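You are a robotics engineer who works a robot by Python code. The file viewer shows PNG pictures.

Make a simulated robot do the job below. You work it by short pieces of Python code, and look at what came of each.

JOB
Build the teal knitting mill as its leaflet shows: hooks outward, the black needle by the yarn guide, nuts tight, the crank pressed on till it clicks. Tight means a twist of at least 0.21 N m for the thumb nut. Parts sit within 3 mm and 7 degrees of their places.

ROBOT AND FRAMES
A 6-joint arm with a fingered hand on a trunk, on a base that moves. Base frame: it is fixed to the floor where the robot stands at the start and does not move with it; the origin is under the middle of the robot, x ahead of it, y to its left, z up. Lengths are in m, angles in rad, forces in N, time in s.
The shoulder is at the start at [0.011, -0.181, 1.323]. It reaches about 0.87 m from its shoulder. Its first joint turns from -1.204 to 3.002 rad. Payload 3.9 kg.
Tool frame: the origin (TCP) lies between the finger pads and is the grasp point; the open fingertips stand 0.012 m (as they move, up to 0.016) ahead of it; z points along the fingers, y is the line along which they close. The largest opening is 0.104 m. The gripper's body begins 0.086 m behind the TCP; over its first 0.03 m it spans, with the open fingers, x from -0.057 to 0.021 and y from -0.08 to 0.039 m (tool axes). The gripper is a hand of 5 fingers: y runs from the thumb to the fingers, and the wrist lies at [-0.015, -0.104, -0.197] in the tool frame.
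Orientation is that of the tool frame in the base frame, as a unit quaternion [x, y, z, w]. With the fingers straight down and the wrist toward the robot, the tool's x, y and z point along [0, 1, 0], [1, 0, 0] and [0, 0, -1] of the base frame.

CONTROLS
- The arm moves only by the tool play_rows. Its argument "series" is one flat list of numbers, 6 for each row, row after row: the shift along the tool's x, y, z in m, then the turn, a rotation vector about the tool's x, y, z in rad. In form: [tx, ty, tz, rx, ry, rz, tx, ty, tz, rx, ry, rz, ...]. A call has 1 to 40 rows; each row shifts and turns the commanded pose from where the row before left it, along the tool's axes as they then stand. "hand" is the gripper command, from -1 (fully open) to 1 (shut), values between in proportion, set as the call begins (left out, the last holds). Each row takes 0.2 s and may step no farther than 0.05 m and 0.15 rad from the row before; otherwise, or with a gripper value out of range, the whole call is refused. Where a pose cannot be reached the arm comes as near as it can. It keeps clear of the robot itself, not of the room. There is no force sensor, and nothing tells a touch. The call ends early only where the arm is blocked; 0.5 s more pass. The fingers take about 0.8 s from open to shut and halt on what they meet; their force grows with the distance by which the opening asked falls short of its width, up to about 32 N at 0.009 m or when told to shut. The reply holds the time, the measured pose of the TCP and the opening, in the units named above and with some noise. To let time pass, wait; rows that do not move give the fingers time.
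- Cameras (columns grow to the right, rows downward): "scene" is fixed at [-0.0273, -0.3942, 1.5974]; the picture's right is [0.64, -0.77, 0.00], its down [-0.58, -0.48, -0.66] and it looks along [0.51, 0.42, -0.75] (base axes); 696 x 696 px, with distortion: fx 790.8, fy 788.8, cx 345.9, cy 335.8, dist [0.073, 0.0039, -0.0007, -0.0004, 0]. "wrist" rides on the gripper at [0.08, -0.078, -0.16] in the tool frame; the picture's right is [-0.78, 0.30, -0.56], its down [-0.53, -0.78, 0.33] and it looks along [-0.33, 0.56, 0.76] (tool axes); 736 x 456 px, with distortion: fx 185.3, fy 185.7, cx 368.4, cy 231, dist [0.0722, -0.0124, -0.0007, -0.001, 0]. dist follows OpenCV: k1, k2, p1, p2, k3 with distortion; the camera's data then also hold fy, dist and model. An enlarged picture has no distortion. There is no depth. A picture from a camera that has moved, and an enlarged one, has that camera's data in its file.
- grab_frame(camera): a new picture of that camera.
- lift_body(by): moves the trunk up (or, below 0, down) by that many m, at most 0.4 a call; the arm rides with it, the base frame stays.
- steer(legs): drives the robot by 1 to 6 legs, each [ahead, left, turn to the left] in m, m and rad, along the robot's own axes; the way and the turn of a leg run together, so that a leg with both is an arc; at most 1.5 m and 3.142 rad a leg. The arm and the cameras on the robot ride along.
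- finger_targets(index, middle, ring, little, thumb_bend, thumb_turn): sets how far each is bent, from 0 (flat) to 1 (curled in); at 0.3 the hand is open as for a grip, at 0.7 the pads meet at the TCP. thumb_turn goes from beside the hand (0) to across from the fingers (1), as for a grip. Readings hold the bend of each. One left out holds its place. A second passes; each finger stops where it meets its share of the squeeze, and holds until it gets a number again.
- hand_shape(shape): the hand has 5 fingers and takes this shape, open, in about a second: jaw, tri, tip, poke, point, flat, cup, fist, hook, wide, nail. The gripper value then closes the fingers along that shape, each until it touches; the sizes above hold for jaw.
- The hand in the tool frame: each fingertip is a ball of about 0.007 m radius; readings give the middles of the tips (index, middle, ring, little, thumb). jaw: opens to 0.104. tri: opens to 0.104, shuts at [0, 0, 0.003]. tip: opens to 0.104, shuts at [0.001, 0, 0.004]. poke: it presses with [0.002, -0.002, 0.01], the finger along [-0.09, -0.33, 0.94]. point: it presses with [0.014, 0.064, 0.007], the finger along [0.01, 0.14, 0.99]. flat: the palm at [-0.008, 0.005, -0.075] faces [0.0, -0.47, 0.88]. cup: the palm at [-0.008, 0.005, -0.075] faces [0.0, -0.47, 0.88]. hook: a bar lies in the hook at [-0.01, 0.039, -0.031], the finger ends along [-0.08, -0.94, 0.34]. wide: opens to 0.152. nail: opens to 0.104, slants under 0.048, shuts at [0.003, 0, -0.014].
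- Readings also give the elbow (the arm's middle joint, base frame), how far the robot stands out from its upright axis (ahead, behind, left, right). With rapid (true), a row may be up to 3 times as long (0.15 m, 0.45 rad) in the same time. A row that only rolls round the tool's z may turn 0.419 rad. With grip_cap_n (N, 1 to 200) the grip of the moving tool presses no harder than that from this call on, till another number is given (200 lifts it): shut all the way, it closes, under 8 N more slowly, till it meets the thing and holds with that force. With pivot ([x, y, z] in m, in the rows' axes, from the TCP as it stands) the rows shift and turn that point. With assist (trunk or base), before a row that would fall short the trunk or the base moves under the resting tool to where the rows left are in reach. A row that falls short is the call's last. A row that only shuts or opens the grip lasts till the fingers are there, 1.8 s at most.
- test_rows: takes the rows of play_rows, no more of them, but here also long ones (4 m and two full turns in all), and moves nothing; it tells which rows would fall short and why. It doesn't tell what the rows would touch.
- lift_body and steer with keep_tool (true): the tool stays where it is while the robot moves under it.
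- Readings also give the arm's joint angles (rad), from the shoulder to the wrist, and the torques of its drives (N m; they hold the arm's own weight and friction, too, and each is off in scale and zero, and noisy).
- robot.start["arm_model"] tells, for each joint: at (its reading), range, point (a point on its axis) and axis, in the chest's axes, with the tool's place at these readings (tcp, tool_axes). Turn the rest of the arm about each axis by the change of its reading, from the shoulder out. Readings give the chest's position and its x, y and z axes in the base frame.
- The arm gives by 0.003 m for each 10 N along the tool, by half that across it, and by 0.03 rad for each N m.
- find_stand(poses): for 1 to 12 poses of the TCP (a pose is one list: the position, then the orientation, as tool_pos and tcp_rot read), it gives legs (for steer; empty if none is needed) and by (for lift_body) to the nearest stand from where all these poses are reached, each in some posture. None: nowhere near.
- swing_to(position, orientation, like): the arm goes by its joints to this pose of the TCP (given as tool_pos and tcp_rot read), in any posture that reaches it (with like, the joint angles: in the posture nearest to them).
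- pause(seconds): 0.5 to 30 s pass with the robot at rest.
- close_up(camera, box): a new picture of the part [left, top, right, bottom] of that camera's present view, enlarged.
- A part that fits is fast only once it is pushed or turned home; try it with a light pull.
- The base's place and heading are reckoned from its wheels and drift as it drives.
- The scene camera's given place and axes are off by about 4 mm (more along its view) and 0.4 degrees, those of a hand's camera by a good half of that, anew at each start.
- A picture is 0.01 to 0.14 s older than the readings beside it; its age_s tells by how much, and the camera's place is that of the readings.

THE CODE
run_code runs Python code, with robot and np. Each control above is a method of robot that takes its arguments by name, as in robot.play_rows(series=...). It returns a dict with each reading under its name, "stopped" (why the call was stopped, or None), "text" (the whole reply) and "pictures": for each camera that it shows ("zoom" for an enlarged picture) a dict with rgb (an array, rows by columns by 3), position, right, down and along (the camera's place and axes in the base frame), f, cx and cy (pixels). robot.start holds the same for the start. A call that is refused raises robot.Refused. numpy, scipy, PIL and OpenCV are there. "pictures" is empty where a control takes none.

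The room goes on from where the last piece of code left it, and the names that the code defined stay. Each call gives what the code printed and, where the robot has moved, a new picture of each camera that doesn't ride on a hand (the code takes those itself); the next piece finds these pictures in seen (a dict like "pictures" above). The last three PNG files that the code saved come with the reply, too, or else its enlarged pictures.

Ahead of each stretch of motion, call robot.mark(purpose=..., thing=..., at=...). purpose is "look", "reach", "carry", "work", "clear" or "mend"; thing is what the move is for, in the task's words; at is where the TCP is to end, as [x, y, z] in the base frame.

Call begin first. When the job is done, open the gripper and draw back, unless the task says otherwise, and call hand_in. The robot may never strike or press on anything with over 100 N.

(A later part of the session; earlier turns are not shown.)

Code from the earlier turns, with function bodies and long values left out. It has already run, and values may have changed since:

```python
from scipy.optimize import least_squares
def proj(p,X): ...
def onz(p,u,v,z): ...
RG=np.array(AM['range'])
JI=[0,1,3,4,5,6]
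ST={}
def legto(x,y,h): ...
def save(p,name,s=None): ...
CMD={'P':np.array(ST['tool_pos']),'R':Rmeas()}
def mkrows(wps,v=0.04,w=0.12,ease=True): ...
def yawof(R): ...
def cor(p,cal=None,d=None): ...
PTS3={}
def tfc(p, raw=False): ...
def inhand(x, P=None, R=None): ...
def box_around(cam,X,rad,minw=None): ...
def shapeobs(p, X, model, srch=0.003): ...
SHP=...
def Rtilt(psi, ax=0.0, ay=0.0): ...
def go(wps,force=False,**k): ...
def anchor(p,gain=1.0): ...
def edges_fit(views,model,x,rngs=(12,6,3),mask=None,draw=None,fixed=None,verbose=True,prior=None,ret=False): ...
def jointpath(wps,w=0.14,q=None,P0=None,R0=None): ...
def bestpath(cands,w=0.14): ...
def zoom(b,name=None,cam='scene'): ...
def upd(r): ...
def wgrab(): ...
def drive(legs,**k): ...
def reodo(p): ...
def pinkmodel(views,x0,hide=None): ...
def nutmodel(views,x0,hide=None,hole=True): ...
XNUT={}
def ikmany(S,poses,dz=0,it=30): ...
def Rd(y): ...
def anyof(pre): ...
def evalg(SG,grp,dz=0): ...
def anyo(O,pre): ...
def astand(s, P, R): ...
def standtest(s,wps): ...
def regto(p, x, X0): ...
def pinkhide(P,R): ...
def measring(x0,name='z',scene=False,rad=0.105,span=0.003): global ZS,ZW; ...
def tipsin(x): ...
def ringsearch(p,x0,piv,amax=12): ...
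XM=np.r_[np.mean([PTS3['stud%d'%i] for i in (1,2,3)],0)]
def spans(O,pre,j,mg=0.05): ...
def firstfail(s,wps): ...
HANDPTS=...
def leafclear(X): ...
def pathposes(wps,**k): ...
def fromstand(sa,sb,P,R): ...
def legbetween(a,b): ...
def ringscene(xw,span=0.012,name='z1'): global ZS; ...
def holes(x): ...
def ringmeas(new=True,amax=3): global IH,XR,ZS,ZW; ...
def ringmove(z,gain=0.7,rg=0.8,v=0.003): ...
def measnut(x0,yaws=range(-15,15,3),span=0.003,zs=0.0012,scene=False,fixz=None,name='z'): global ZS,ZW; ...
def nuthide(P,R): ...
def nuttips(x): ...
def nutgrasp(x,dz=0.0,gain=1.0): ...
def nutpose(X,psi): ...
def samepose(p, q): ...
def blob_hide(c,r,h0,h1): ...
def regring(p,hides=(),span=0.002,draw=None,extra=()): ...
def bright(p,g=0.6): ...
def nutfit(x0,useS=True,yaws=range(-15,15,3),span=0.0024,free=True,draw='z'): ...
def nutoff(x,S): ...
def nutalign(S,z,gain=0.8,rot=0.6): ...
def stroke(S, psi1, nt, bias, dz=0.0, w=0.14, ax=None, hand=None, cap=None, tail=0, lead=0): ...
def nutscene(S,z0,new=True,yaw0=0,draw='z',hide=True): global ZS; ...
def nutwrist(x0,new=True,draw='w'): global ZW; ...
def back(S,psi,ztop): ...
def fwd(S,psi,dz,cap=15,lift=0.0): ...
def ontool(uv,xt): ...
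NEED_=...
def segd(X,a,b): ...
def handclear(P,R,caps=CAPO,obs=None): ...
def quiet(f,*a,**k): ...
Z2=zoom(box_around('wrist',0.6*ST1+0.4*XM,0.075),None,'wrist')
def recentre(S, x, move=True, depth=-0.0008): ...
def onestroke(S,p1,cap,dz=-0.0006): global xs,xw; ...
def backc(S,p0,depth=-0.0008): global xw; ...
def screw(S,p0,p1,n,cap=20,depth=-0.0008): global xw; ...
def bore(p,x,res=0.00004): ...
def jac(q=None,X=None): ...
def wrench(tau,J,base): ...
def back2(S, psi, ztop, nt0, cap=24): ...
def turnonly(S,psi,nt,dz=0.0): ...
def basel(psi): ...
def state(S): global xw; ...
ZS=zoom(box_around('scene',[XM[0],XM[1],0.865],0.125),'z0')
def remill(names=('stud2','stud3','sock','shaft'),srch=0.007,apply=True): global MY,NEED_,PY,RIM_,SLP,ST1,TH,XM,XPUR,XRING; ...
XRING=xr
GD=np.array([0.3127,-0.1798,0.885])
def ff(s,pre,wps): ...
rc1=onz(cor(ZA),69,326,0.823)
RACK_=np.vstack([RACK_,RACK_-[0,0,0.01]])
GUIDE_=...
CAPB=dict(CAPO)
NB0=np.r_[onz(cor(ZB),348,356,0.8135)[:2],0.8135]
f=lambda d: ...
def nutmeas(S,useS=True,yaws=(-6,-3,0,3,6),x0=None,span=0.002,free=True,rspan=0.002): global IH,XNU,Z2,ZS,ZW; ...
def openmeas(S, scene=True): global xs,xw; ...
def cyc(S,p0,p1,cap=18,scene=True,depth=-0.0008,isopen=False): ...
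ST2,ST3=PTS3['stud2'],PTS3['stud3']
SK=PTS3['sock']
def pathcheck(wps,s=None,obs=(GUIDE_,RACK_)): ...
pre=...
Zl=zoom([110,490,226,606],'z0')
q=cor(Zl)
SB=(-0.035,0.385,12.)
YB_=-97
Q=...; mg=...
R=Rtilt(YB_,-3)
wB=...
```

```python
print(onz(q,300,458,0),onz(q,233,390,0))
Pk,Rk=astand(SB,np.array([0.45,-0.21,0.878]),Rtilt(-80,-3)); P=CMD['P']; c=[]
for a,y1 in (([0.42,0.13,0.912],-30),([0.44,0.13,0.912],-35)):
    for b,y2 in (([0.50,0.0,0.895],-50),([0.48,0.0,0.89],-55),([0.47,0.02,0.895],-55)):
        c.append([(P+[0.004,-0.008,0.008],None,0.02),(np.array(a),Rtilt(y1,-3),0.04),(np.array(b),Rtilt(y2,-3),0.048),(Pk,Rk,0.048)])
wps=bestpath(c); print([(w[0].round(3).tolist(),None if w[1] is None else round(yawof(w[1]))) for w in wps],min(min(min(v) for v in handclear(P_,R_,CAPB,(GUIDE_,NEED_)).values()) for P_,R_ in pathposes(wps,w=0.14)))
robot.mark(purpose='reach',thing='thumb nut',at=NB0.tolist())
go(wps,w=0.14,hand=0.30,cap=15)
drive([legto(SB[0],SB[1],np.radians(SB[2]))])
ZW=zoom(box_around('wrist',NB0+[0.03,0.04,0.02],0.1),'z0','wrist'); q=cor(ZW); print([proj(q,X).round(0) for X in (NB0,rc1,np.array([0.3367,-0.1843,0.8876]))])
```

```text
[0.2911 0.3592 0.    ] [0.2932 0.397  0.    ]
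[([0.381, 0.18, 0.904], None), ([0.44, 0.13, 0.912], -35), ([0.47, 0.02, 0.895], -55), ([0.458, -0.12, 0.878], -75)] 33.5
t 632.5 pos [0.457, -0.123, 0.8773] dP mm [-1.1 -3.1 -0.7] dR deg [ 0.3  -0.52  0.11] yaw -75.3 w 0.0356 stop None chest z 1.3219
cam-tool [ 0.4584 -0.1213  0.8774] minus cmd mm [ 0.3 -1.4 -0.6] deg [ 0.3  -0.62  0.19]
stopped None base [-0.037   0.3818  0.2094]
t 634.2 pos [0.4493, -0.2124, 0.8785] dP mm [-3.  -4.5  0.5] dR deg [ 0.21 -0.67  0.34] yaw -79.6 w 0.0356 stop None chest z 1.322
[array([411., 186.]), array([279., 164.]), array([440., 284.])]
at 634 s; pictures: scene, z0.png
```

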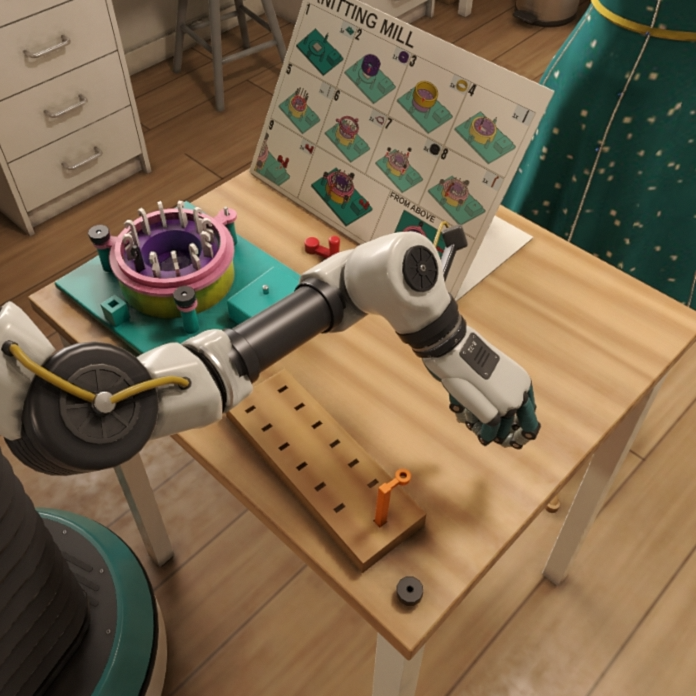

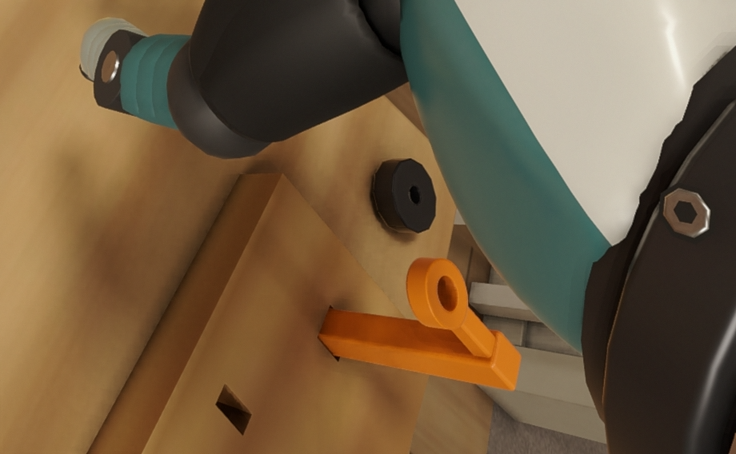

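```python
obs=[(NB0,(414.5,194)),(rc1,(282,174)),(np.array([0.3367,-0.1843,0.8876]),(447,292))]
for X,uv in obs: print((X-onz(q,*uv,X[2]))*1e3)
f=lambda d:np.r_[np.concatenate([proj(cor(ZW,None,d),X)-uv for X,uv in obs])/1.0,d[2]/0.001,d[3:5]/0.0015,d[5]/0.001]
s=least_squares(f,np.zeros(6),x_scale=0.001); print(s.x*1e3,s.fun.round(1)); ZG1=dict(ZW); ZG1['d']=s.x.copy(); ZW['d']=s.x.copy(); ZW['d'][2:5]=0; reodo(ZW); ZW.pop('d'); Wp=wgrab(); anchor(Wp)
R=Rtilt(YB_,-3); wps=[(np.array([0.39,-0.28,0.857]),R,0.035),(np.array([0.305,-0.28,0.842]),R,0.035),(NB0+[0.001,-0.002,0.018],R,0.018)]
print(min(min(min(v) for v in handclear(P_,R_,CAPB,(GUIDE_,RACK_)).values()) for P_,R_ in pathposes(wps,w=0.14,v=0.01)))
go(wps)
x=measnut(np.r_[NB0,XNUT['B'][3:6]],yaws=(0,),span=0.0044); e=nuttips(x)
```

```text
[ 3.0077 -1.939   0.    ]
[ 2.435  -2.1999  0.    ]
[ 2.9957 -0.558   0.    ]
[ 3.1905 -0.7298  0.372  -1.5794 -0.2936  0.2757] [-0.2 -1.5  1.6 -1.6 -1.   2.1  0.4 -1.1 -0.2  0.3]
odometry fix {'th': np.float64(0.7809566358615697), 't': array([ 0.0083, -0.0014,  0.    ])}
cam-tool [ 0.4557 -0.2101  0.8774] minus cmd mm [ 0.2 -1.4 -0.6] deg [ 0.25 -0.65  0.19]
15.3
t 637.4 pos [0.2724, -0.2524, 0.8305] dP mm [-1.8 -3.2 -1. ] dR deg [ 0.42 -0.91  0.24] yaw -96.8 w 0.0356 stop None chest z 1.3218
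pos [ 0.2759 -0.2459  0.8172] yaw 10.03 tilt(x,y) [0. 0.] [] ['86/107 med 0.26']
nut top in tool (mm) [ 0.8 -6.2 12.9] tips r [32.8 32.6 19.9] ang [ -92. -124.   75.] z [10.   9.8  8.6] tool-cmd [ 0.1 -2.2 -1.2]
at 637 s; pictures: scene, z0.png
```

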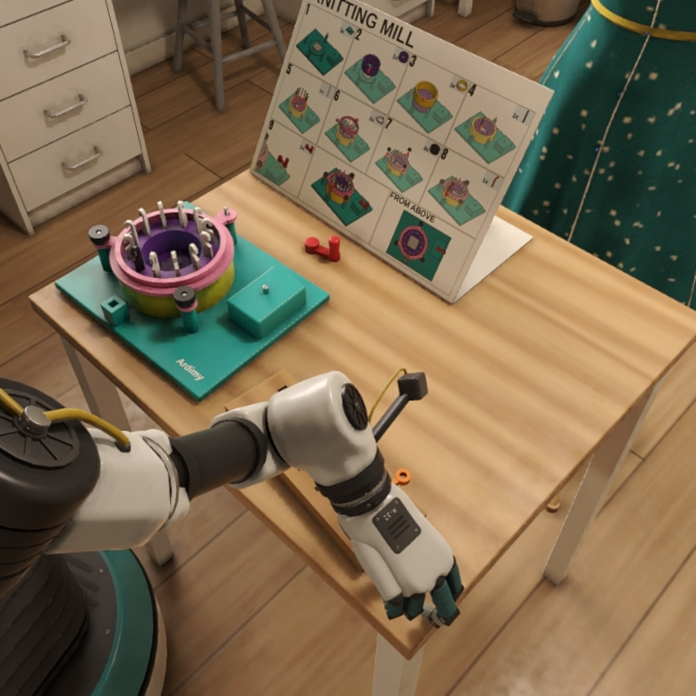

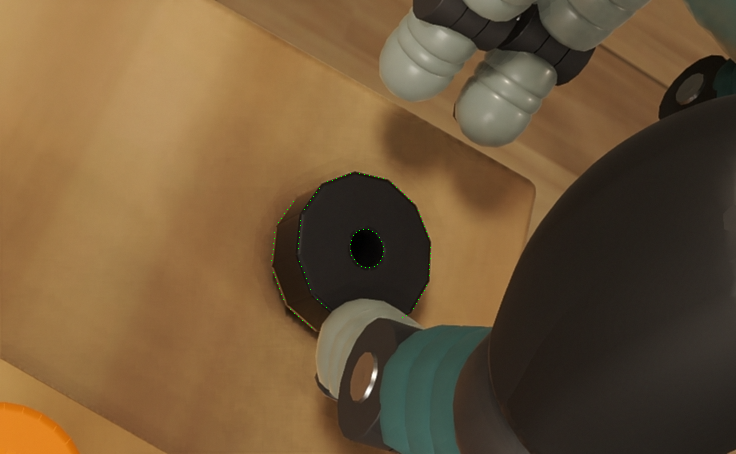

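```python
def fixz(x,z):
    x0=x.copy(); C=cor(ZW)['position']; x0[:3]=C+(x[:3]-C)*(z-C[2])/(x[2]-C[2]); p=bright(ZW); m=nutmodel([p],x0,nuthide(*tfc(ZW))); return edges_fit([p],m,x0,rngs=(4,2.5),fixed=[2,3,4],draw='z')
x=fixz(x,0.8145); nuttips(x)
P,R=tfc(ZW); d=x[:3]-R@[0,0.0004,-0.0008]-P; d[:2]*=0.85; P1=CMD['P']+d; print(d)
go([(P1+[0,0,0.013],None,0.011),(P1+[0,0,0.005],None,0.011),(P1,None,0.006)],ease=False)
x=measnut(x,yaws=(0,),span=0.002); x=fixz(x,0.8145); e=nuttips(x)
```

```text
pos [ 0.2745 -0.2471  0.8145] yaw 10.05 tilt(x,y) [0. 0.] [] ['77/106 med 0.46']
nut top in tool (mm) [-0.4 -5.  15.6] tips r [31.8 30.9 21.3] ang [ -89. -123.   72.] z [12.7 12.5 11.3] tool-cmd [ 0.1 -2.2 -1.2]
[ 0.0003  0.0039 -0.0166]
t 638.4 pos [0.2709, -0.2482, 0.8136] dP mm [-3.6 -3.  -1.3] dR deg [ 0.32 -0.79  0.23] yaw -96.8 w 0.0356 stop None chest z 1.3218
pos [ 0.2752 -0.2459  0.8161] yaw 10.01 tilt(x,y) [0. 0.] [] ['102/126 med 0.23']
pos [ 0.2743 -0.2467  0.8145] yaw 9.30 tilt(x,y) [0. 0.] [] ['87/126 med 0.61']
nut top in tool (mm) [ 1.3 -1.  -1.3] tips r [28.2 28.3 24.5] ang [ -89. -127.   76.] z [-4.4 -4.5 -5.8] tool-cmd [-1.5 -2.3 -1.6]
at 638 s; pictures: scene, z0.png
```

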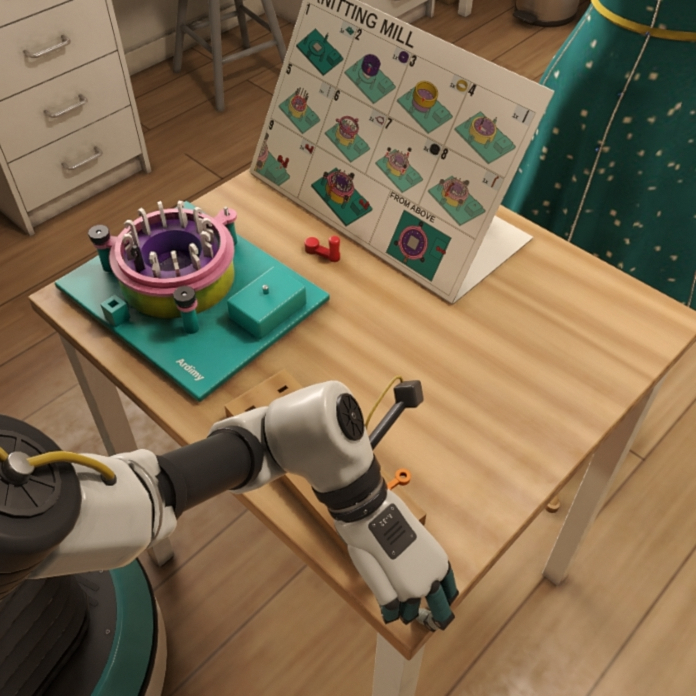

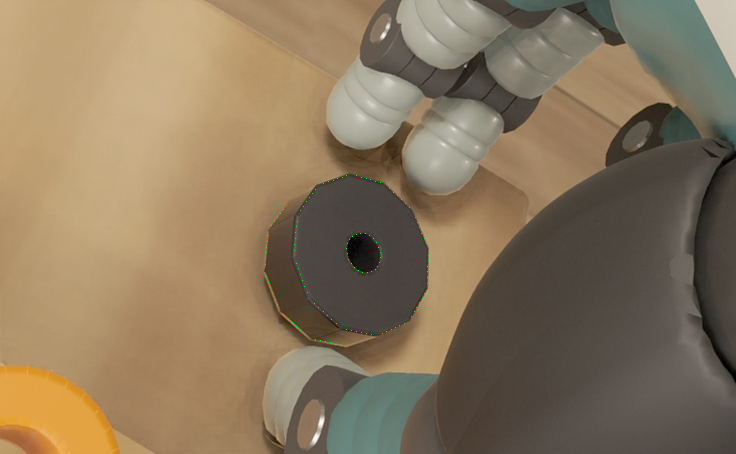

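```python
go([(CMD['P']+[0.0003,0.0004,0.0001],None)],hand=1,cap=15,tail=2,ease=False); print(ST['fingertips'])
x=measnut(x,yaws=(-9,-6,-3,0,3,6,9),span=0.002); XNU=fixz(x,0.815); nuttips(XNU)
anchor(ZW); IH=inhand(XNU); NYAW0=np.degrees(XNU[5])-yawof(CMD['R']); P=CMD['P']; c=[]
head=[(P+[0.001,-0.002,0.011],None,0.011),(P+[0.02,-0.025,0.026],None,0.035),nutpose([0.385,-0.28,0.85],-88)+(0.048,)]
for a,y1 in (([0.47,-0.16,0.87],-55),([0.48,-0.16,0.865],-45)):
  for b,y2 in (([0.54,0.02,0.89],-5),([0.53,0.03,0.89],10),([0.55,0.02,0.885],15)):
    for cc,y3 in (([0.55,0.18,0.908],65),([0.54,0.18,0.908],75)):
        c.append(head+[nutpose(a,y1)+(0.049,),nutpose(b,y2)+(0.049,),nutpose(cc,y3)+(0.045,),nutpose(ST2+[0,-0.003,0.026],115)+(0.03,),nutpose(ST2+[0,0,0.020],116)+(0.008,)])
print([len(mkrows(w_,w=0.148)[0]) for w_ in c])
wps=bestpath(c,w=0.148); print([(w[0].round(3).tolist(),None if w[1] is None else round(yawof(w[1]))) for w in wps]); Q,oks=jointpath(wps,0.148); print(Q[::3].round(2))
pp=pathposes(wps,w=0.05,v=0.01); print(min(min(min(v) for v in handclear(P_,R_,CAPB,(GUIDE_,NEED_)).values()) for P_,R_ in pp),min(leafclear(P_+HANDPTS@R_.T) for P_,R_ in pp))
```

```text
t 640.0 pos [0.2708, -0.2482, 0.8136] dP mm [-4.  -3.4 -1.4] dR deg [ 0.32 -0.79  0.23] yaw -96.8 w 0.0178 stop None chest z 1.3218
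[[0.0092, 0.0172, 0.0053], [-0.0088, 0.0147, 0.0043], [-0.0251, -0.0077, -0.0617], [-0.0352, -0.0082, -0.0672], [0.0, -0.0178, 0.0036]]
pos [ 0.2761 -0.2476  0.8167] yaw 7.34 tilt(x,y) [0. 0.] [] ['73/102 med 0.48']
pos [ 0.275  -0.2484  0.815 ] yaw 7.86 tilt(x,y) [0. 0.] [] ['60/97 med 0.60']
nut top in tool (mm) [ 2.2  0.7 -1.8] tips r [18.2 18.  18.4] ang [ -82. -142.   82.] z [-6.2 -5.5 -6.2] tool-cmd [-1.8 -2.7 -1.8]
[31, 31, 31, 31, 31, 32, 32, 32, 32, 32, 32, 33]
[([0.274, -0.25, 0.824], None), ([0.293, -0.273, 0.839], None), ([0.383, -0.279, 0.848], -88), ([0.468, -0.161, 0.868], -55), ([0.539, 0.018, 0.888], -5), ([0.552, 0.179, 0.906], 65), ([0.532, 0.267, 0.902], 115), ([0.532, 0.27, 0.896], 116)]
[[-0.64  1.06  1.5   0.38 -1.2   2.21]
 [-0.57  1.13  1.43  0.47 -1.2   2.12]
 [-0.09  0.9   1.21  0.22 -1.17  1.58]
 [-0.04  0.82  1.39  0.17 -1.1   1.25]
 [-0.02  0.75  1.53  0.23 -1.02  0.87]
 [ 0.11  0.63  1.57  0.41 -1.01  0.35]
 [ 0.17  0.62  1.59  0.7  -1.06 -0.11]
 [ 0.3   0.57  1.52  0.92 -1.23 -0.56]
 [ 0.48  0.46  1.36  1.   -1.47 -0.96]
 [ 0.65  0.34  1.16  0.98 -1.72 -1.36]
 [ 0.83  0.2   0.86  0.82 -1.9  -1.77]]
16.4 0.10005764674967964
at 640 s; pictures: scene, z0.png
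```

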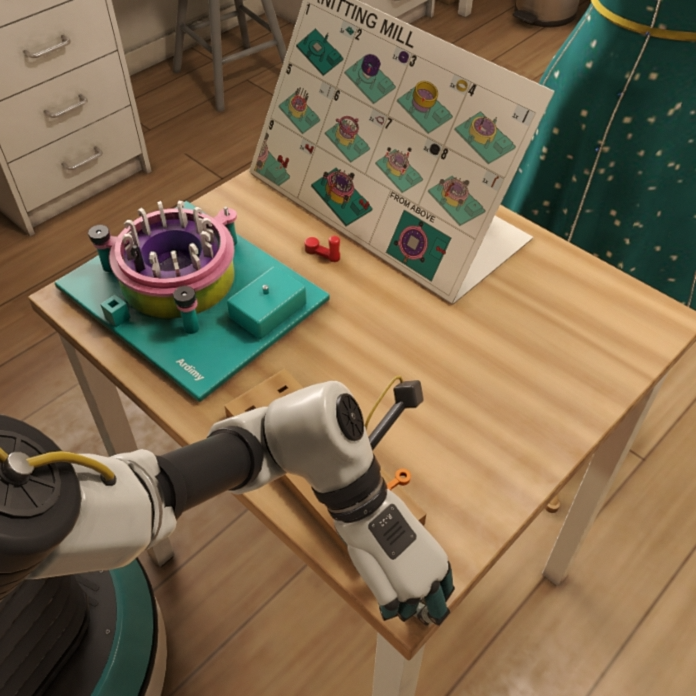

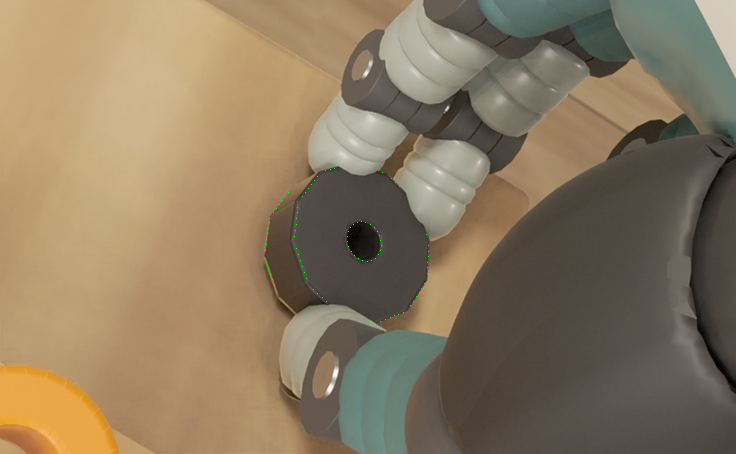

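```python
wps[-1]=(wps[-1][0]+[0,0,0.0015],)+tuple(wps[-1][1:])
robot.mark(purpose='carry',thing='thumb nut',at=(ST2+[0,0,0.006]).tolist())
go(wps,w=0.148,tail=1); print(ST['fingertips'],ST['joint angles'])
o=nutmeas(ST2,useS=False,yaws=range(-15,15,3),span=0.0032,rspan=0.006)
```

```text
t 647.4 pos [0.5293, 0.2698, 0.9029] dP mm [-2.8 -0.1  5.6] dR deg [ 0.06 -0.54 -0.05] yaw 116.0 w 0.0185 stop None chest z 1.3215
[[0.0093, 0.0168, 0.0041], [-0.0088, 0.0147, 0.0043], [-0.0247, -0.0039, -0.0646], [-0.0374, -0.0056, -0.0701], [0.0, -0.0178, 0.0036]] [0.792, 0.192, 0.0, 0.939, 0.831, -1.92, -1.751]
regring [-1.8 -0.6  0.5  0.2  0.8  0.8] inliers 0.86 of 219
pos [0.525  0.2707 0.9032] yaw -142.38 tilt(x,y) [-2.21  1.2 ] [] ['89/104 med 0.28']
nut top in tool (mm) [ 2.2  0.6 -2.1] tips r [18.1 18.2 18. ] ang [ -78. -138.   85.] z [-4.6 -5.3 -7.3] tool-cmd [-4.9  1.3  3.9]
collar minus stud top (mm) [-4.31  0.9  11.62] top [-4.85  1.19 25.6 ] tilt [-2.2  1.2]
at 647 s; pictures: scene, r0.png, z0.png, z1.png
```

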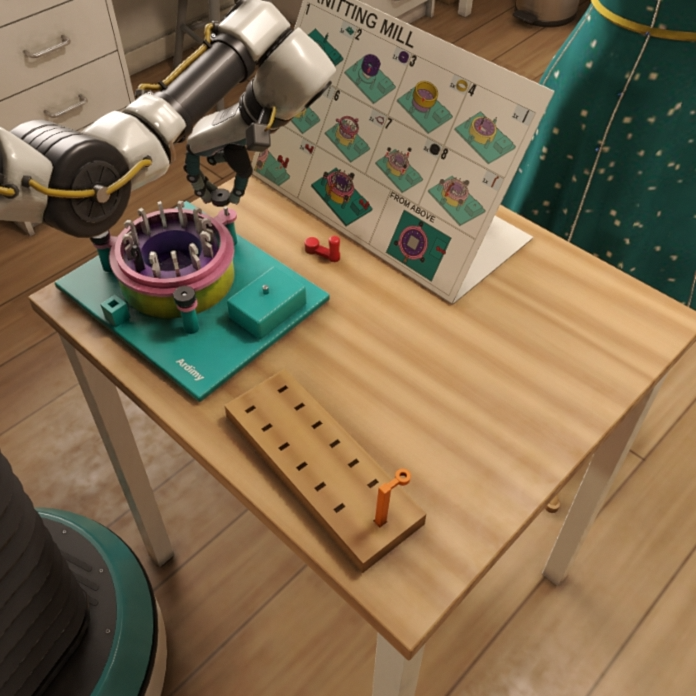

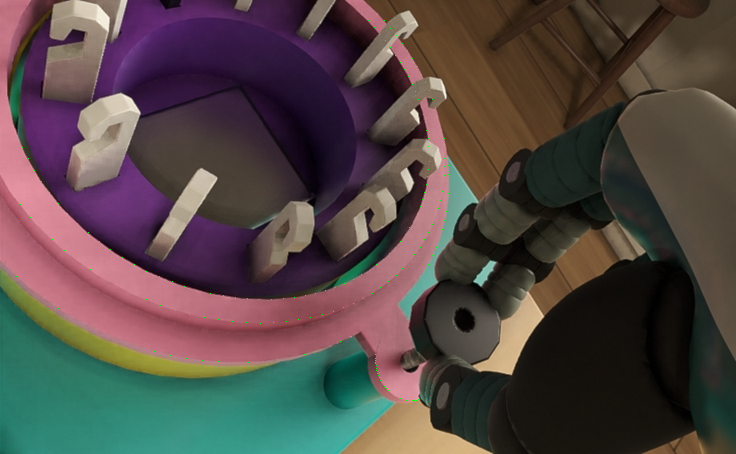

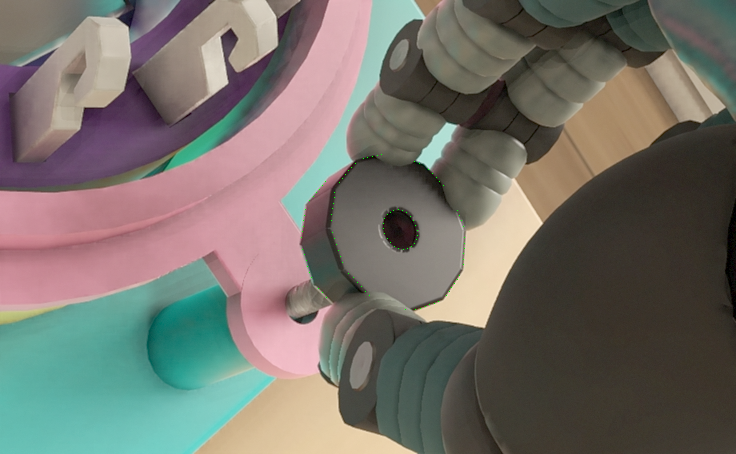

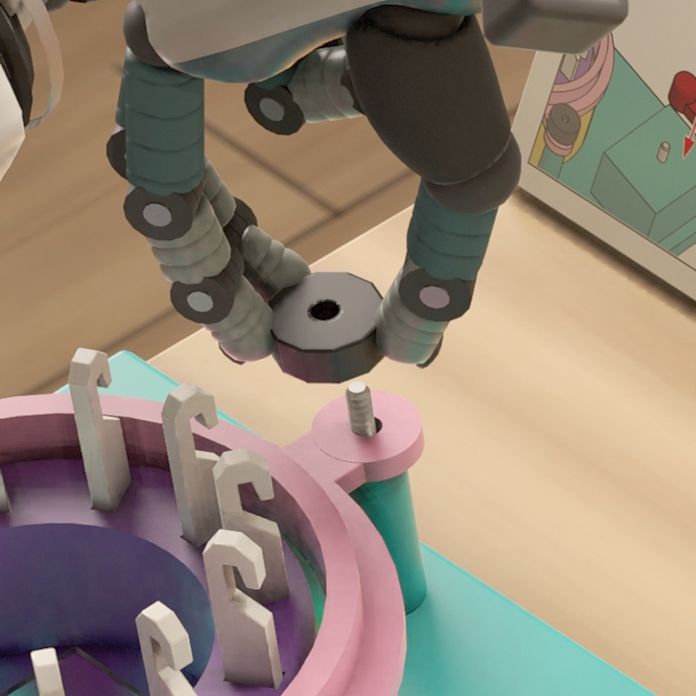

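```python
uv,sh,q_=shapeobs(ZS,ST2,SHP['stud2'],0.0015); print('stud2 shift',sh*1e3,q_); PTS3['stud2']=PTS3['stud2']+sh; ST2=PTS3['stud2']
Zr=zoom(box_around('scene',[XM[0],XM[1],0.865],0.118),None); m=pinkmodel([Zr],XRING); xr=edges_fit([Zr],m,XRING,rngs=(4,2.5,2),prior=lambda x:(x[2:3]-XRING[2])/0.00005); print((xr-XRING)*1e3); XRING=xr
regring(Z2,[blob_hide(XNU,0.018,XNU[2]-0.014,XNU[2])]); ZW['d']=Z2['d']
XNU=nutfit(XNU,True,(0,),0.0012); nuttips(XNU)
Zt=dict(Z2); Zt['d']=np.r_[Z2['d'][:2],0,0,0,0]; reodo(Zt); IH=inhand(XNU)
nutalign(ST2,0.002,0.9,0.5); o=nutmeas(ST2)
```

```text
stud2 shift [-0.154   0.1212  0.    ] 0.017360693994172612
pos [0.4301 0.2727 0.8594] yaw -2.21 tilt(x,y) [0.01 0.05] [] ['347/425 med 0.25']
[-0.1575  0.2638  0.0068 -0.5491 -0.1098  0.1782]
regring [-2.  -0.3  0.5  0.1  0.7  0.9] inliers 0.86 of 218
pos [0.5251 0.2716 0.9022] yaw -142.24 tilt(x,y) [-2.44  0.09] [] ['79/91 med 0.48', '92/94 med 0.25']
nut top in tool (mm) [ 1.8  1.  -1.1] tips r [17.8 17.5 18.5] ang [ -76. -138.   83.] z [-3.8 -4.7 -6.1] tool-cmd [-5.   1.6  3.8]
odometry fix {'th': np.float64(0.7809566358615697), 't': array([ 0.0063, -0.0017,  0.    ])}
collar minus stud top (mm) [-4.06  1.94 10.63] top [-4.66  1.96 24.62] tilt [-2.4  0.1]
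t 648.8 pos [0.5304, 0.2685, 0.8944] dP mm [-3.6  0.6  5.9] dR deg [ 0.26 -0.77  0.44] yaw 116.4 w 0.0185 stop None chest z 1.3215
regring [ 0.  -0.6 -0.4 -0.5  0.8 -1.2] inliers 0.92 of 212
pos [0.5285 0.2696 0.895 ] yaw -142.21 tilt(x,y) [-1.65  0.69] [] ['79/92 med 0.30']
pos [0.5288 0.2709 0.893 ] yaw -141.96 tilt(x,y) [-1.76 -0.47] [] ['65/89 med 0.58', '91/94 med 0.26']
nut top in tool (mm) [1.5 1.5 0. ] tips r [17.5 17.4 19. ] ang [ -75. -138.   82.] z [-2.8 -2.4 -4.9] tool-cmd [-3.2  2.4  4.4]
collar minus stud top (mm) [-0.46  1.39  1.42] top [-0.89  1.27 15.42] tilt [-1.8 -0.5]
at 649 s; pictures: scene, r0.png, z0.png, z1.png
```

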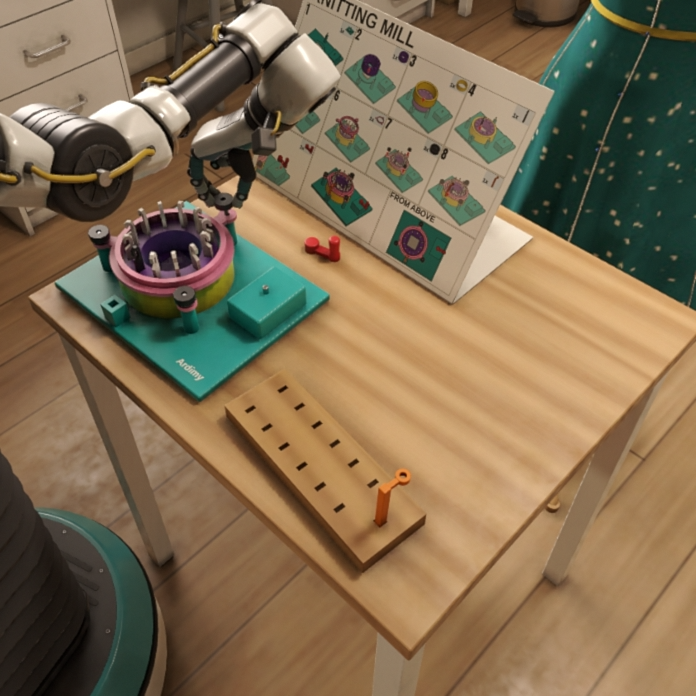

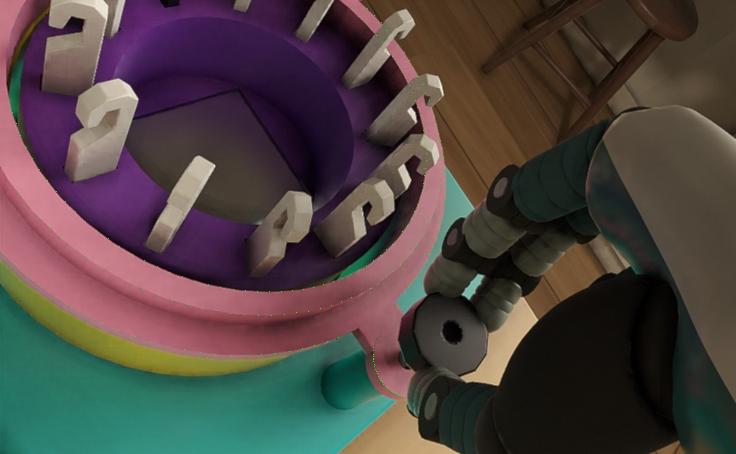

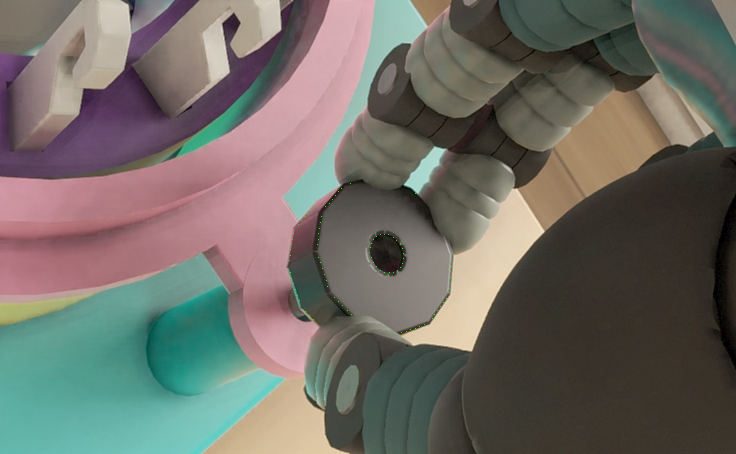

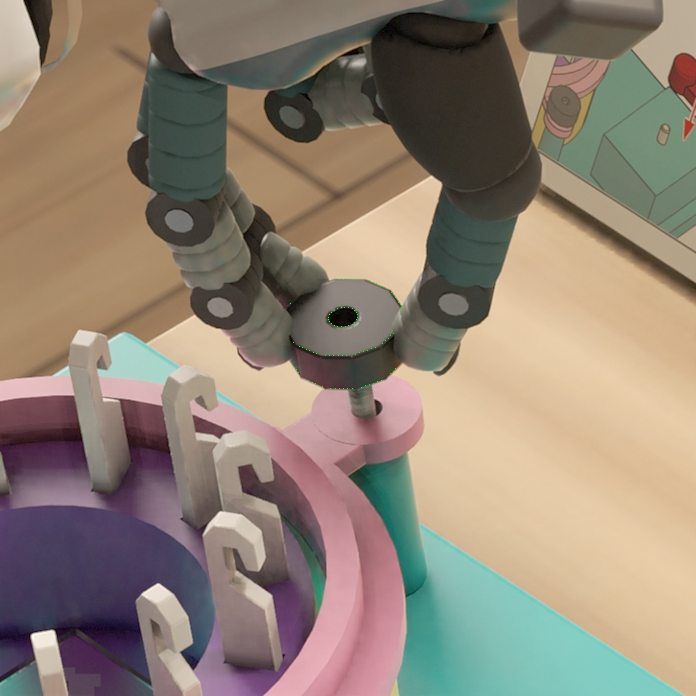

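```python
P=CMD['P']+[0.0003,-0.0010,0]
go([(P+[0,0,-0.0002],None),(P+[0,0,-0.0006],None),(P+[0,0,-0.0046],None,0.0014)],ease=False,tail=1); print(ST['fingertips'],ST['joint torques'])
o=nutmeas(ST2,span=0.0024)
```

```text
t 651.0 pos [0.531, 0.2683, 0.8916] dP mm [-3.3  1.4  7.7] dR deg [ 0.26 -0.77  0.44] yaw 116.4 w 0.0189 stop None chest z 1.3215
[[0.0093, 0.0168, 0.0041], [-0.009, 0.0153, 0.003], [-0.0247, -0.0039, -0.0646], [-0.0374, -0.0056, -0.0701], [0.0, -0.0178, 0.0036]] [17.61, 2.91, 0.22, 6.3, 0.15, -0.28, 0.01]
regring [ 0.2  1.3 -0.2 -0.7 -0.2  1.2] inliers 0.90 of 214
pos [0.529  0.2683 0.8918] yaw -142.19 tilt(x,y) [-1.12  0.42] [] ['73/88 med 0.29']
pos [0.5292 0.2692 0.8906] yaw -142.29 tilt(x,y) [-1.75 -0.14] [] ['69/90 med 0.51', '89/94 med 0.26']
nut top in tool (mm) [ 1.8  1.2 -0.6] tips r [17.6 17.9 18.7] ang [ -76. -138.   84.] z [-3.3 -3.  -5.6] tool-cmd [-3.   2.   5.9]
collar minus stud top (mm) [-0.13 -0.44 -1.02] top [-0.56 -0.48 12.97] tilt [-1.7 -0.1]
at 651 s; pictures: scene, r0.png, z0.png, z1.png
```

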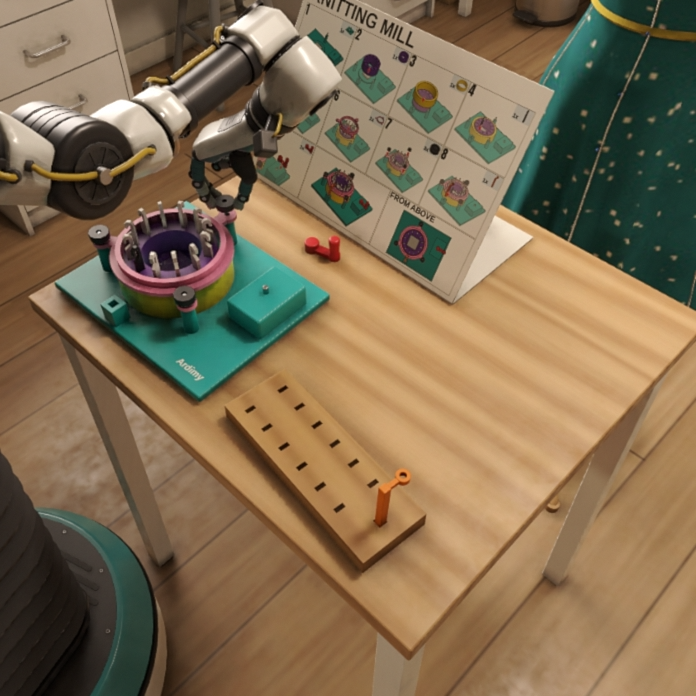

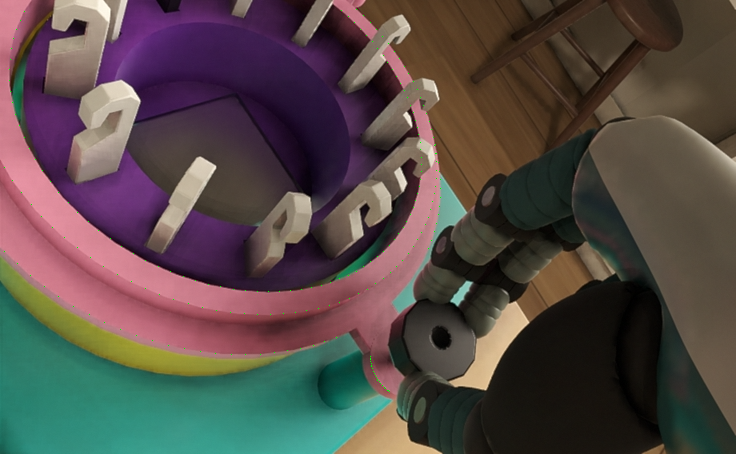

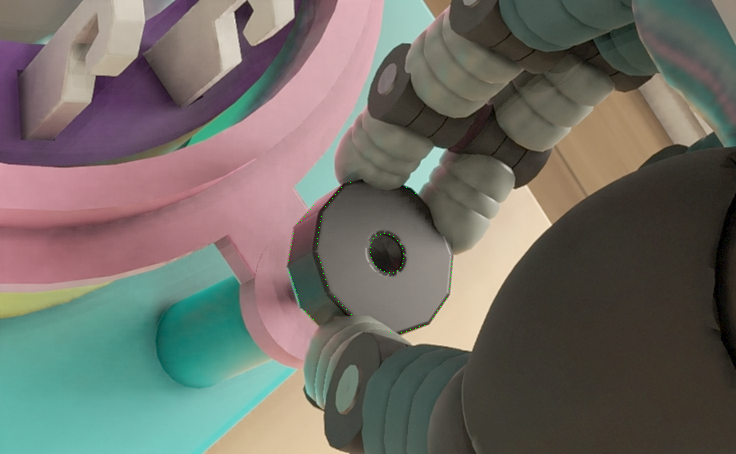

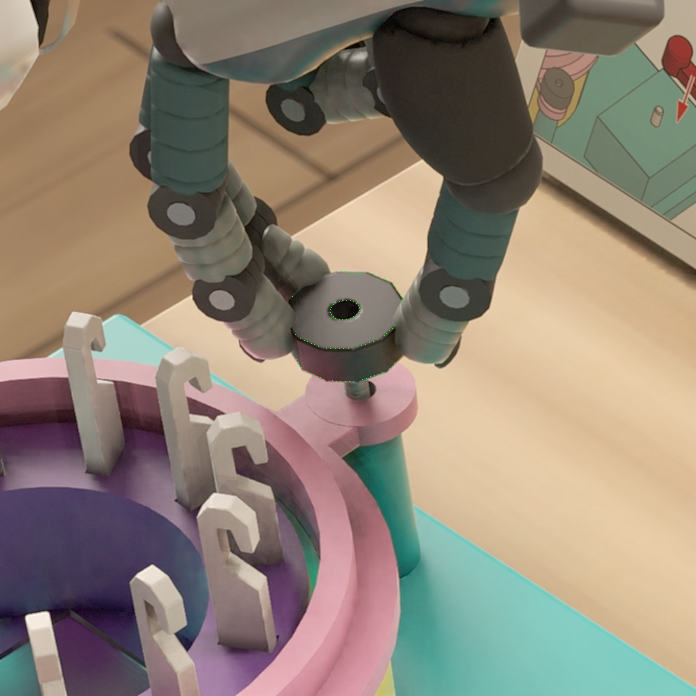

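```python
import inspect
o=nutmeas(ST2,x0=XNU)
print(wrench(np.array(ST['joint torques']),jac(),np.array(ST['joint torques']))[0])
save(bright(ZS),'a1'); save(ZW,'a2')
```

```text
regring [ 0.2  1.3 -0.2 -0.7 -0.2  1.2] inliers 0.90 of 216
pos [0.529  0.2683 0.8919] yaw -142.56 tilt(x,y) [-1.2   0.54] [] ['80/98 med 0.28']
pos [0.5293 0.2692 0.8904] yaw -142.36 tilt(x,y) [-1.83 -0.18] [] ['68/90 med 0.56', '88/93 med 0.26']
nut top in tool (mm) [ 1.7  1.2 -0.5] tips r [17.7 17.8 18.7] ang [ -75. -138.   83.] z [-3.2 -2.9 -5.5] tool-cmd [-3.   2.   5.9]
collar minus stud top (mm) [-0.03 -0.35 -1.15] top [-0.48 -0.39 12.84] tilt [-1.8 -0.2]
[0. 0. 0. 0. 0. 0.]
at 651 s; pictures: z1.png, a1.png, a2.png
```

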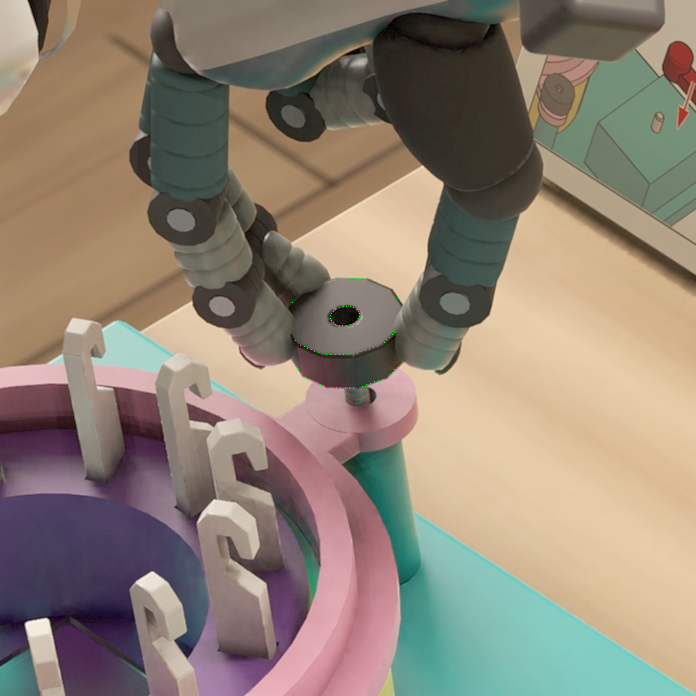

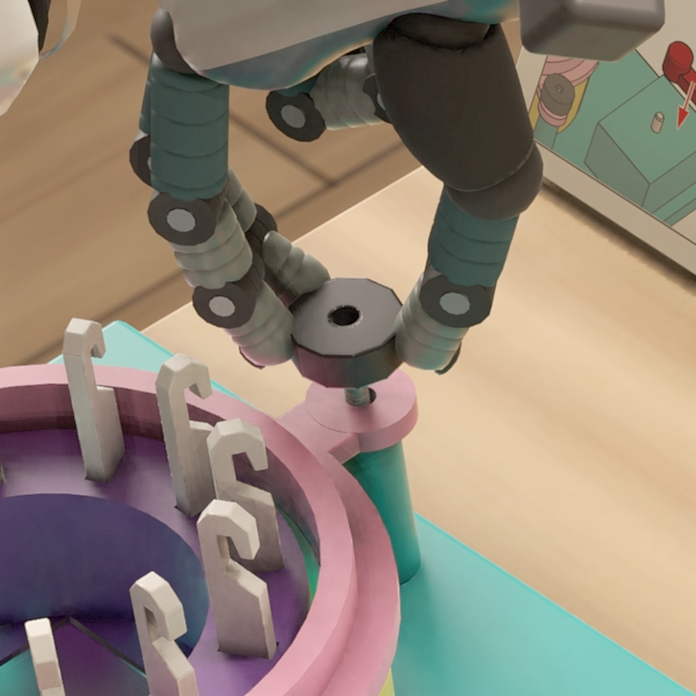

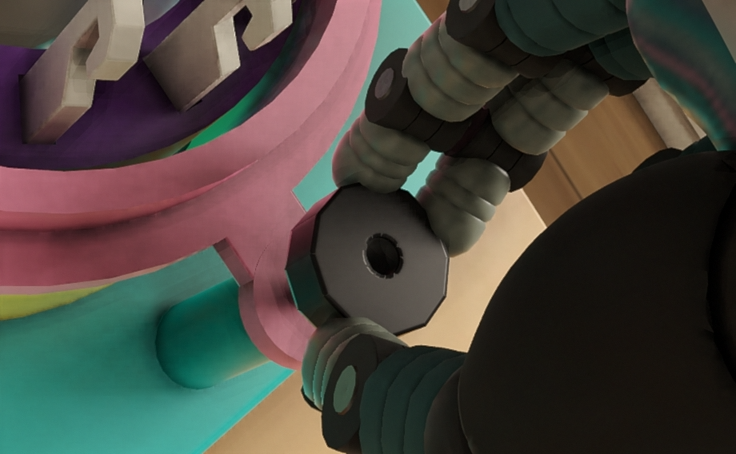

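```python
robot.mark(purpose='carry',thing='thumb nut',at=[float(ST2[0]),float(ST2[1]),0.885])
tq0=np.array(ST['joint torques'])
go([(CMD['P']+[0.0002,0.0007,-0.0006],None)],ease=False,tail=1)
o=nutmeas(ST2,x0=XNU+[0,0.0005,-0.001,0,0,0])
print(wrench(np.array(ST['joint torques']),jac(),tq0)[0])
```

```text
t 651.7 pos [0.5312, 0.2682, 0.8909] dP mm [-3.3  0.6  7.6] dR deg [ 0.26 -0.77  0.44] yaw 116.4 w 0.019 stop None chest z 1.3215
regring [ 0.1 -0.   0.2 -0.5  0.5 -0.4] inliers 0.90 of 209
pos [0.529  0.2691 0.891 ] yaw -140.05 tilt(x,y) [0.28 1.79] [] ['79/93 med 0.27']
pos [0.5295 0.2703 0.8892] yaw -139.52 tilt(x,y) [0.28 0.6 ] [] ['67/91 med 0.43', '91/93 med 0.25']
nut top in tool (mm) [ 1.2  1.3 -0.2] tips r [17.6 17.8 18.8] ang [ -74. -141.   80.] z [-4.  -3.6 -5. ] tool-cmd [-3.4  2.1  5.6]
collar minus stud top (mm) [-0.34  0.51 -2.39] top [-0.27  0.66 11.6 ] tilt [0.3 0.6]
[ 0.8056 -0.3223  0.2365  0.0167  0.0084  0.0676]
at 652 s; pictures: scene, r0.png, z0.png, z1.png
```

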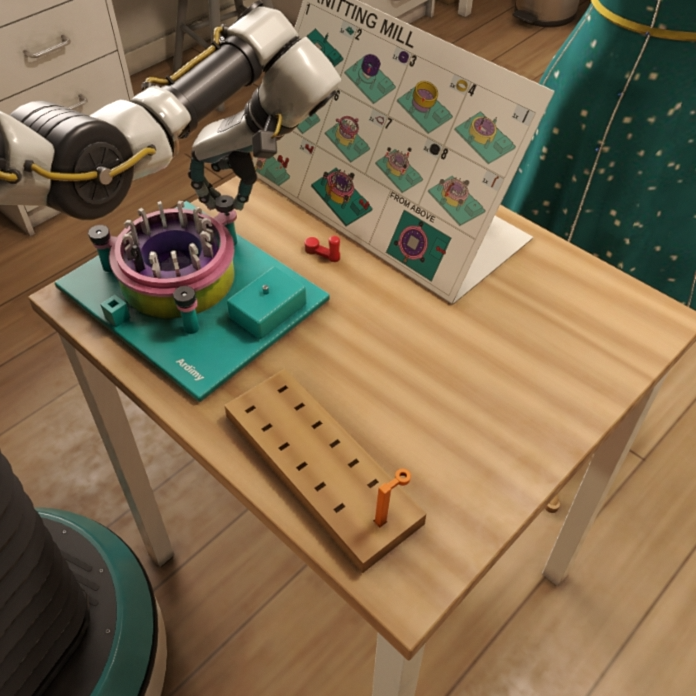

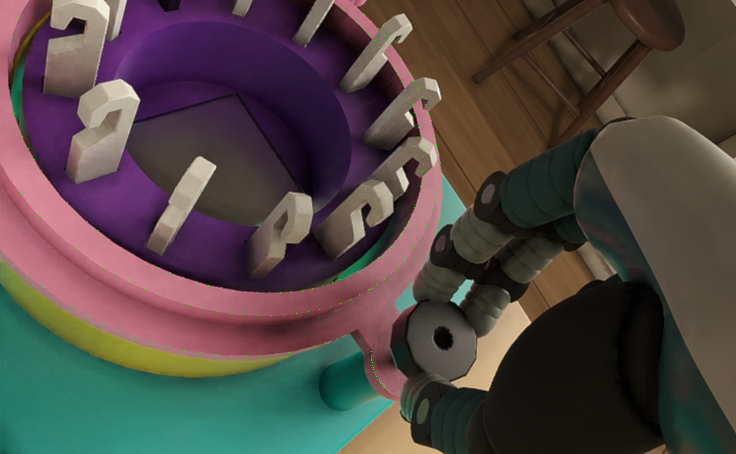

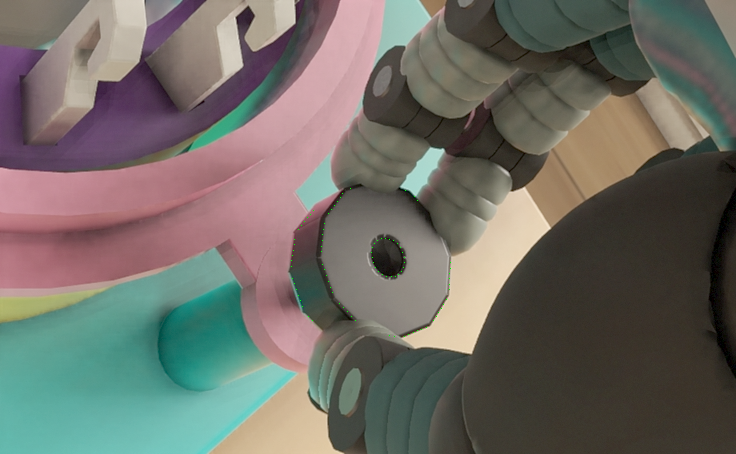

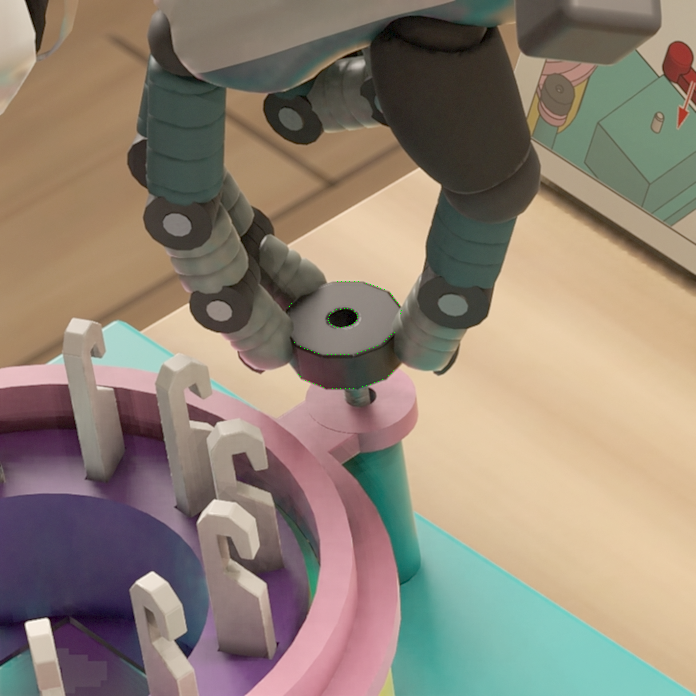

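```python
go([(CMD['P']+[0.0001,-0.0001,-0.0025],None)],ease=False,tail=1)
o=nutmeas(ST2,x0=XNU+[0,0.0,-0.002,0,0,0])
print(wrench(np.array(ST['joint torques']),jac(),tq0)[0]); print(ST['fingertips'])
```

```text
t 652.5 pos [0.5308, 0.2676, 0.8882] dP mm [-3.8  0.1  7.4] dR deg [ 0.4  -0.86  0.43] yaw 116.4 w 0.019 stop None chest z 1.3215
regring [ 0.1  0.2 -0.2 -0.7  0.8 -3.3] inliers 0.89 of 209
pos [0.5291 0.2682 0.8884] yaw -139.85 tilt(x,y) [-0.18  1.6 ] [] ['80/98 med 0.25']
pos [0.5293 0.2688 0.8875] yaw -139.24 tilt(x,y) [0.42 0.84] [] ['76/97 med 0.34', '94/98 med 0.22']
nut top in tool (mm) [ 1.6  1.  -1.1] tips r [17.7 18.3 18.8] ang [ -76. -141.   83.] z [-4.9 -4.3 -5.4] tool-cmd [-3.5  1.2  5.5]
collar minus stud top (mm) [-0.52 -1.04 -4.13] top [-0.42 -0.83  9.87] tilt [0.4 0.8]
[ 0.4445 -0.0333 -1.3899 -0.0339  0.0097  0.0855]
[[0.01, 0.0162, 0.0048], [-0.0094, 0.0153, 0.0044], [-0.0247, -0.0039, -0.0646], [-0.0374, -0.0056, -0.0701], [-0.0009, -0.018, 0.0031]]
at 653 s; pictures: scene, r0.png, z0.png, z1.png
```

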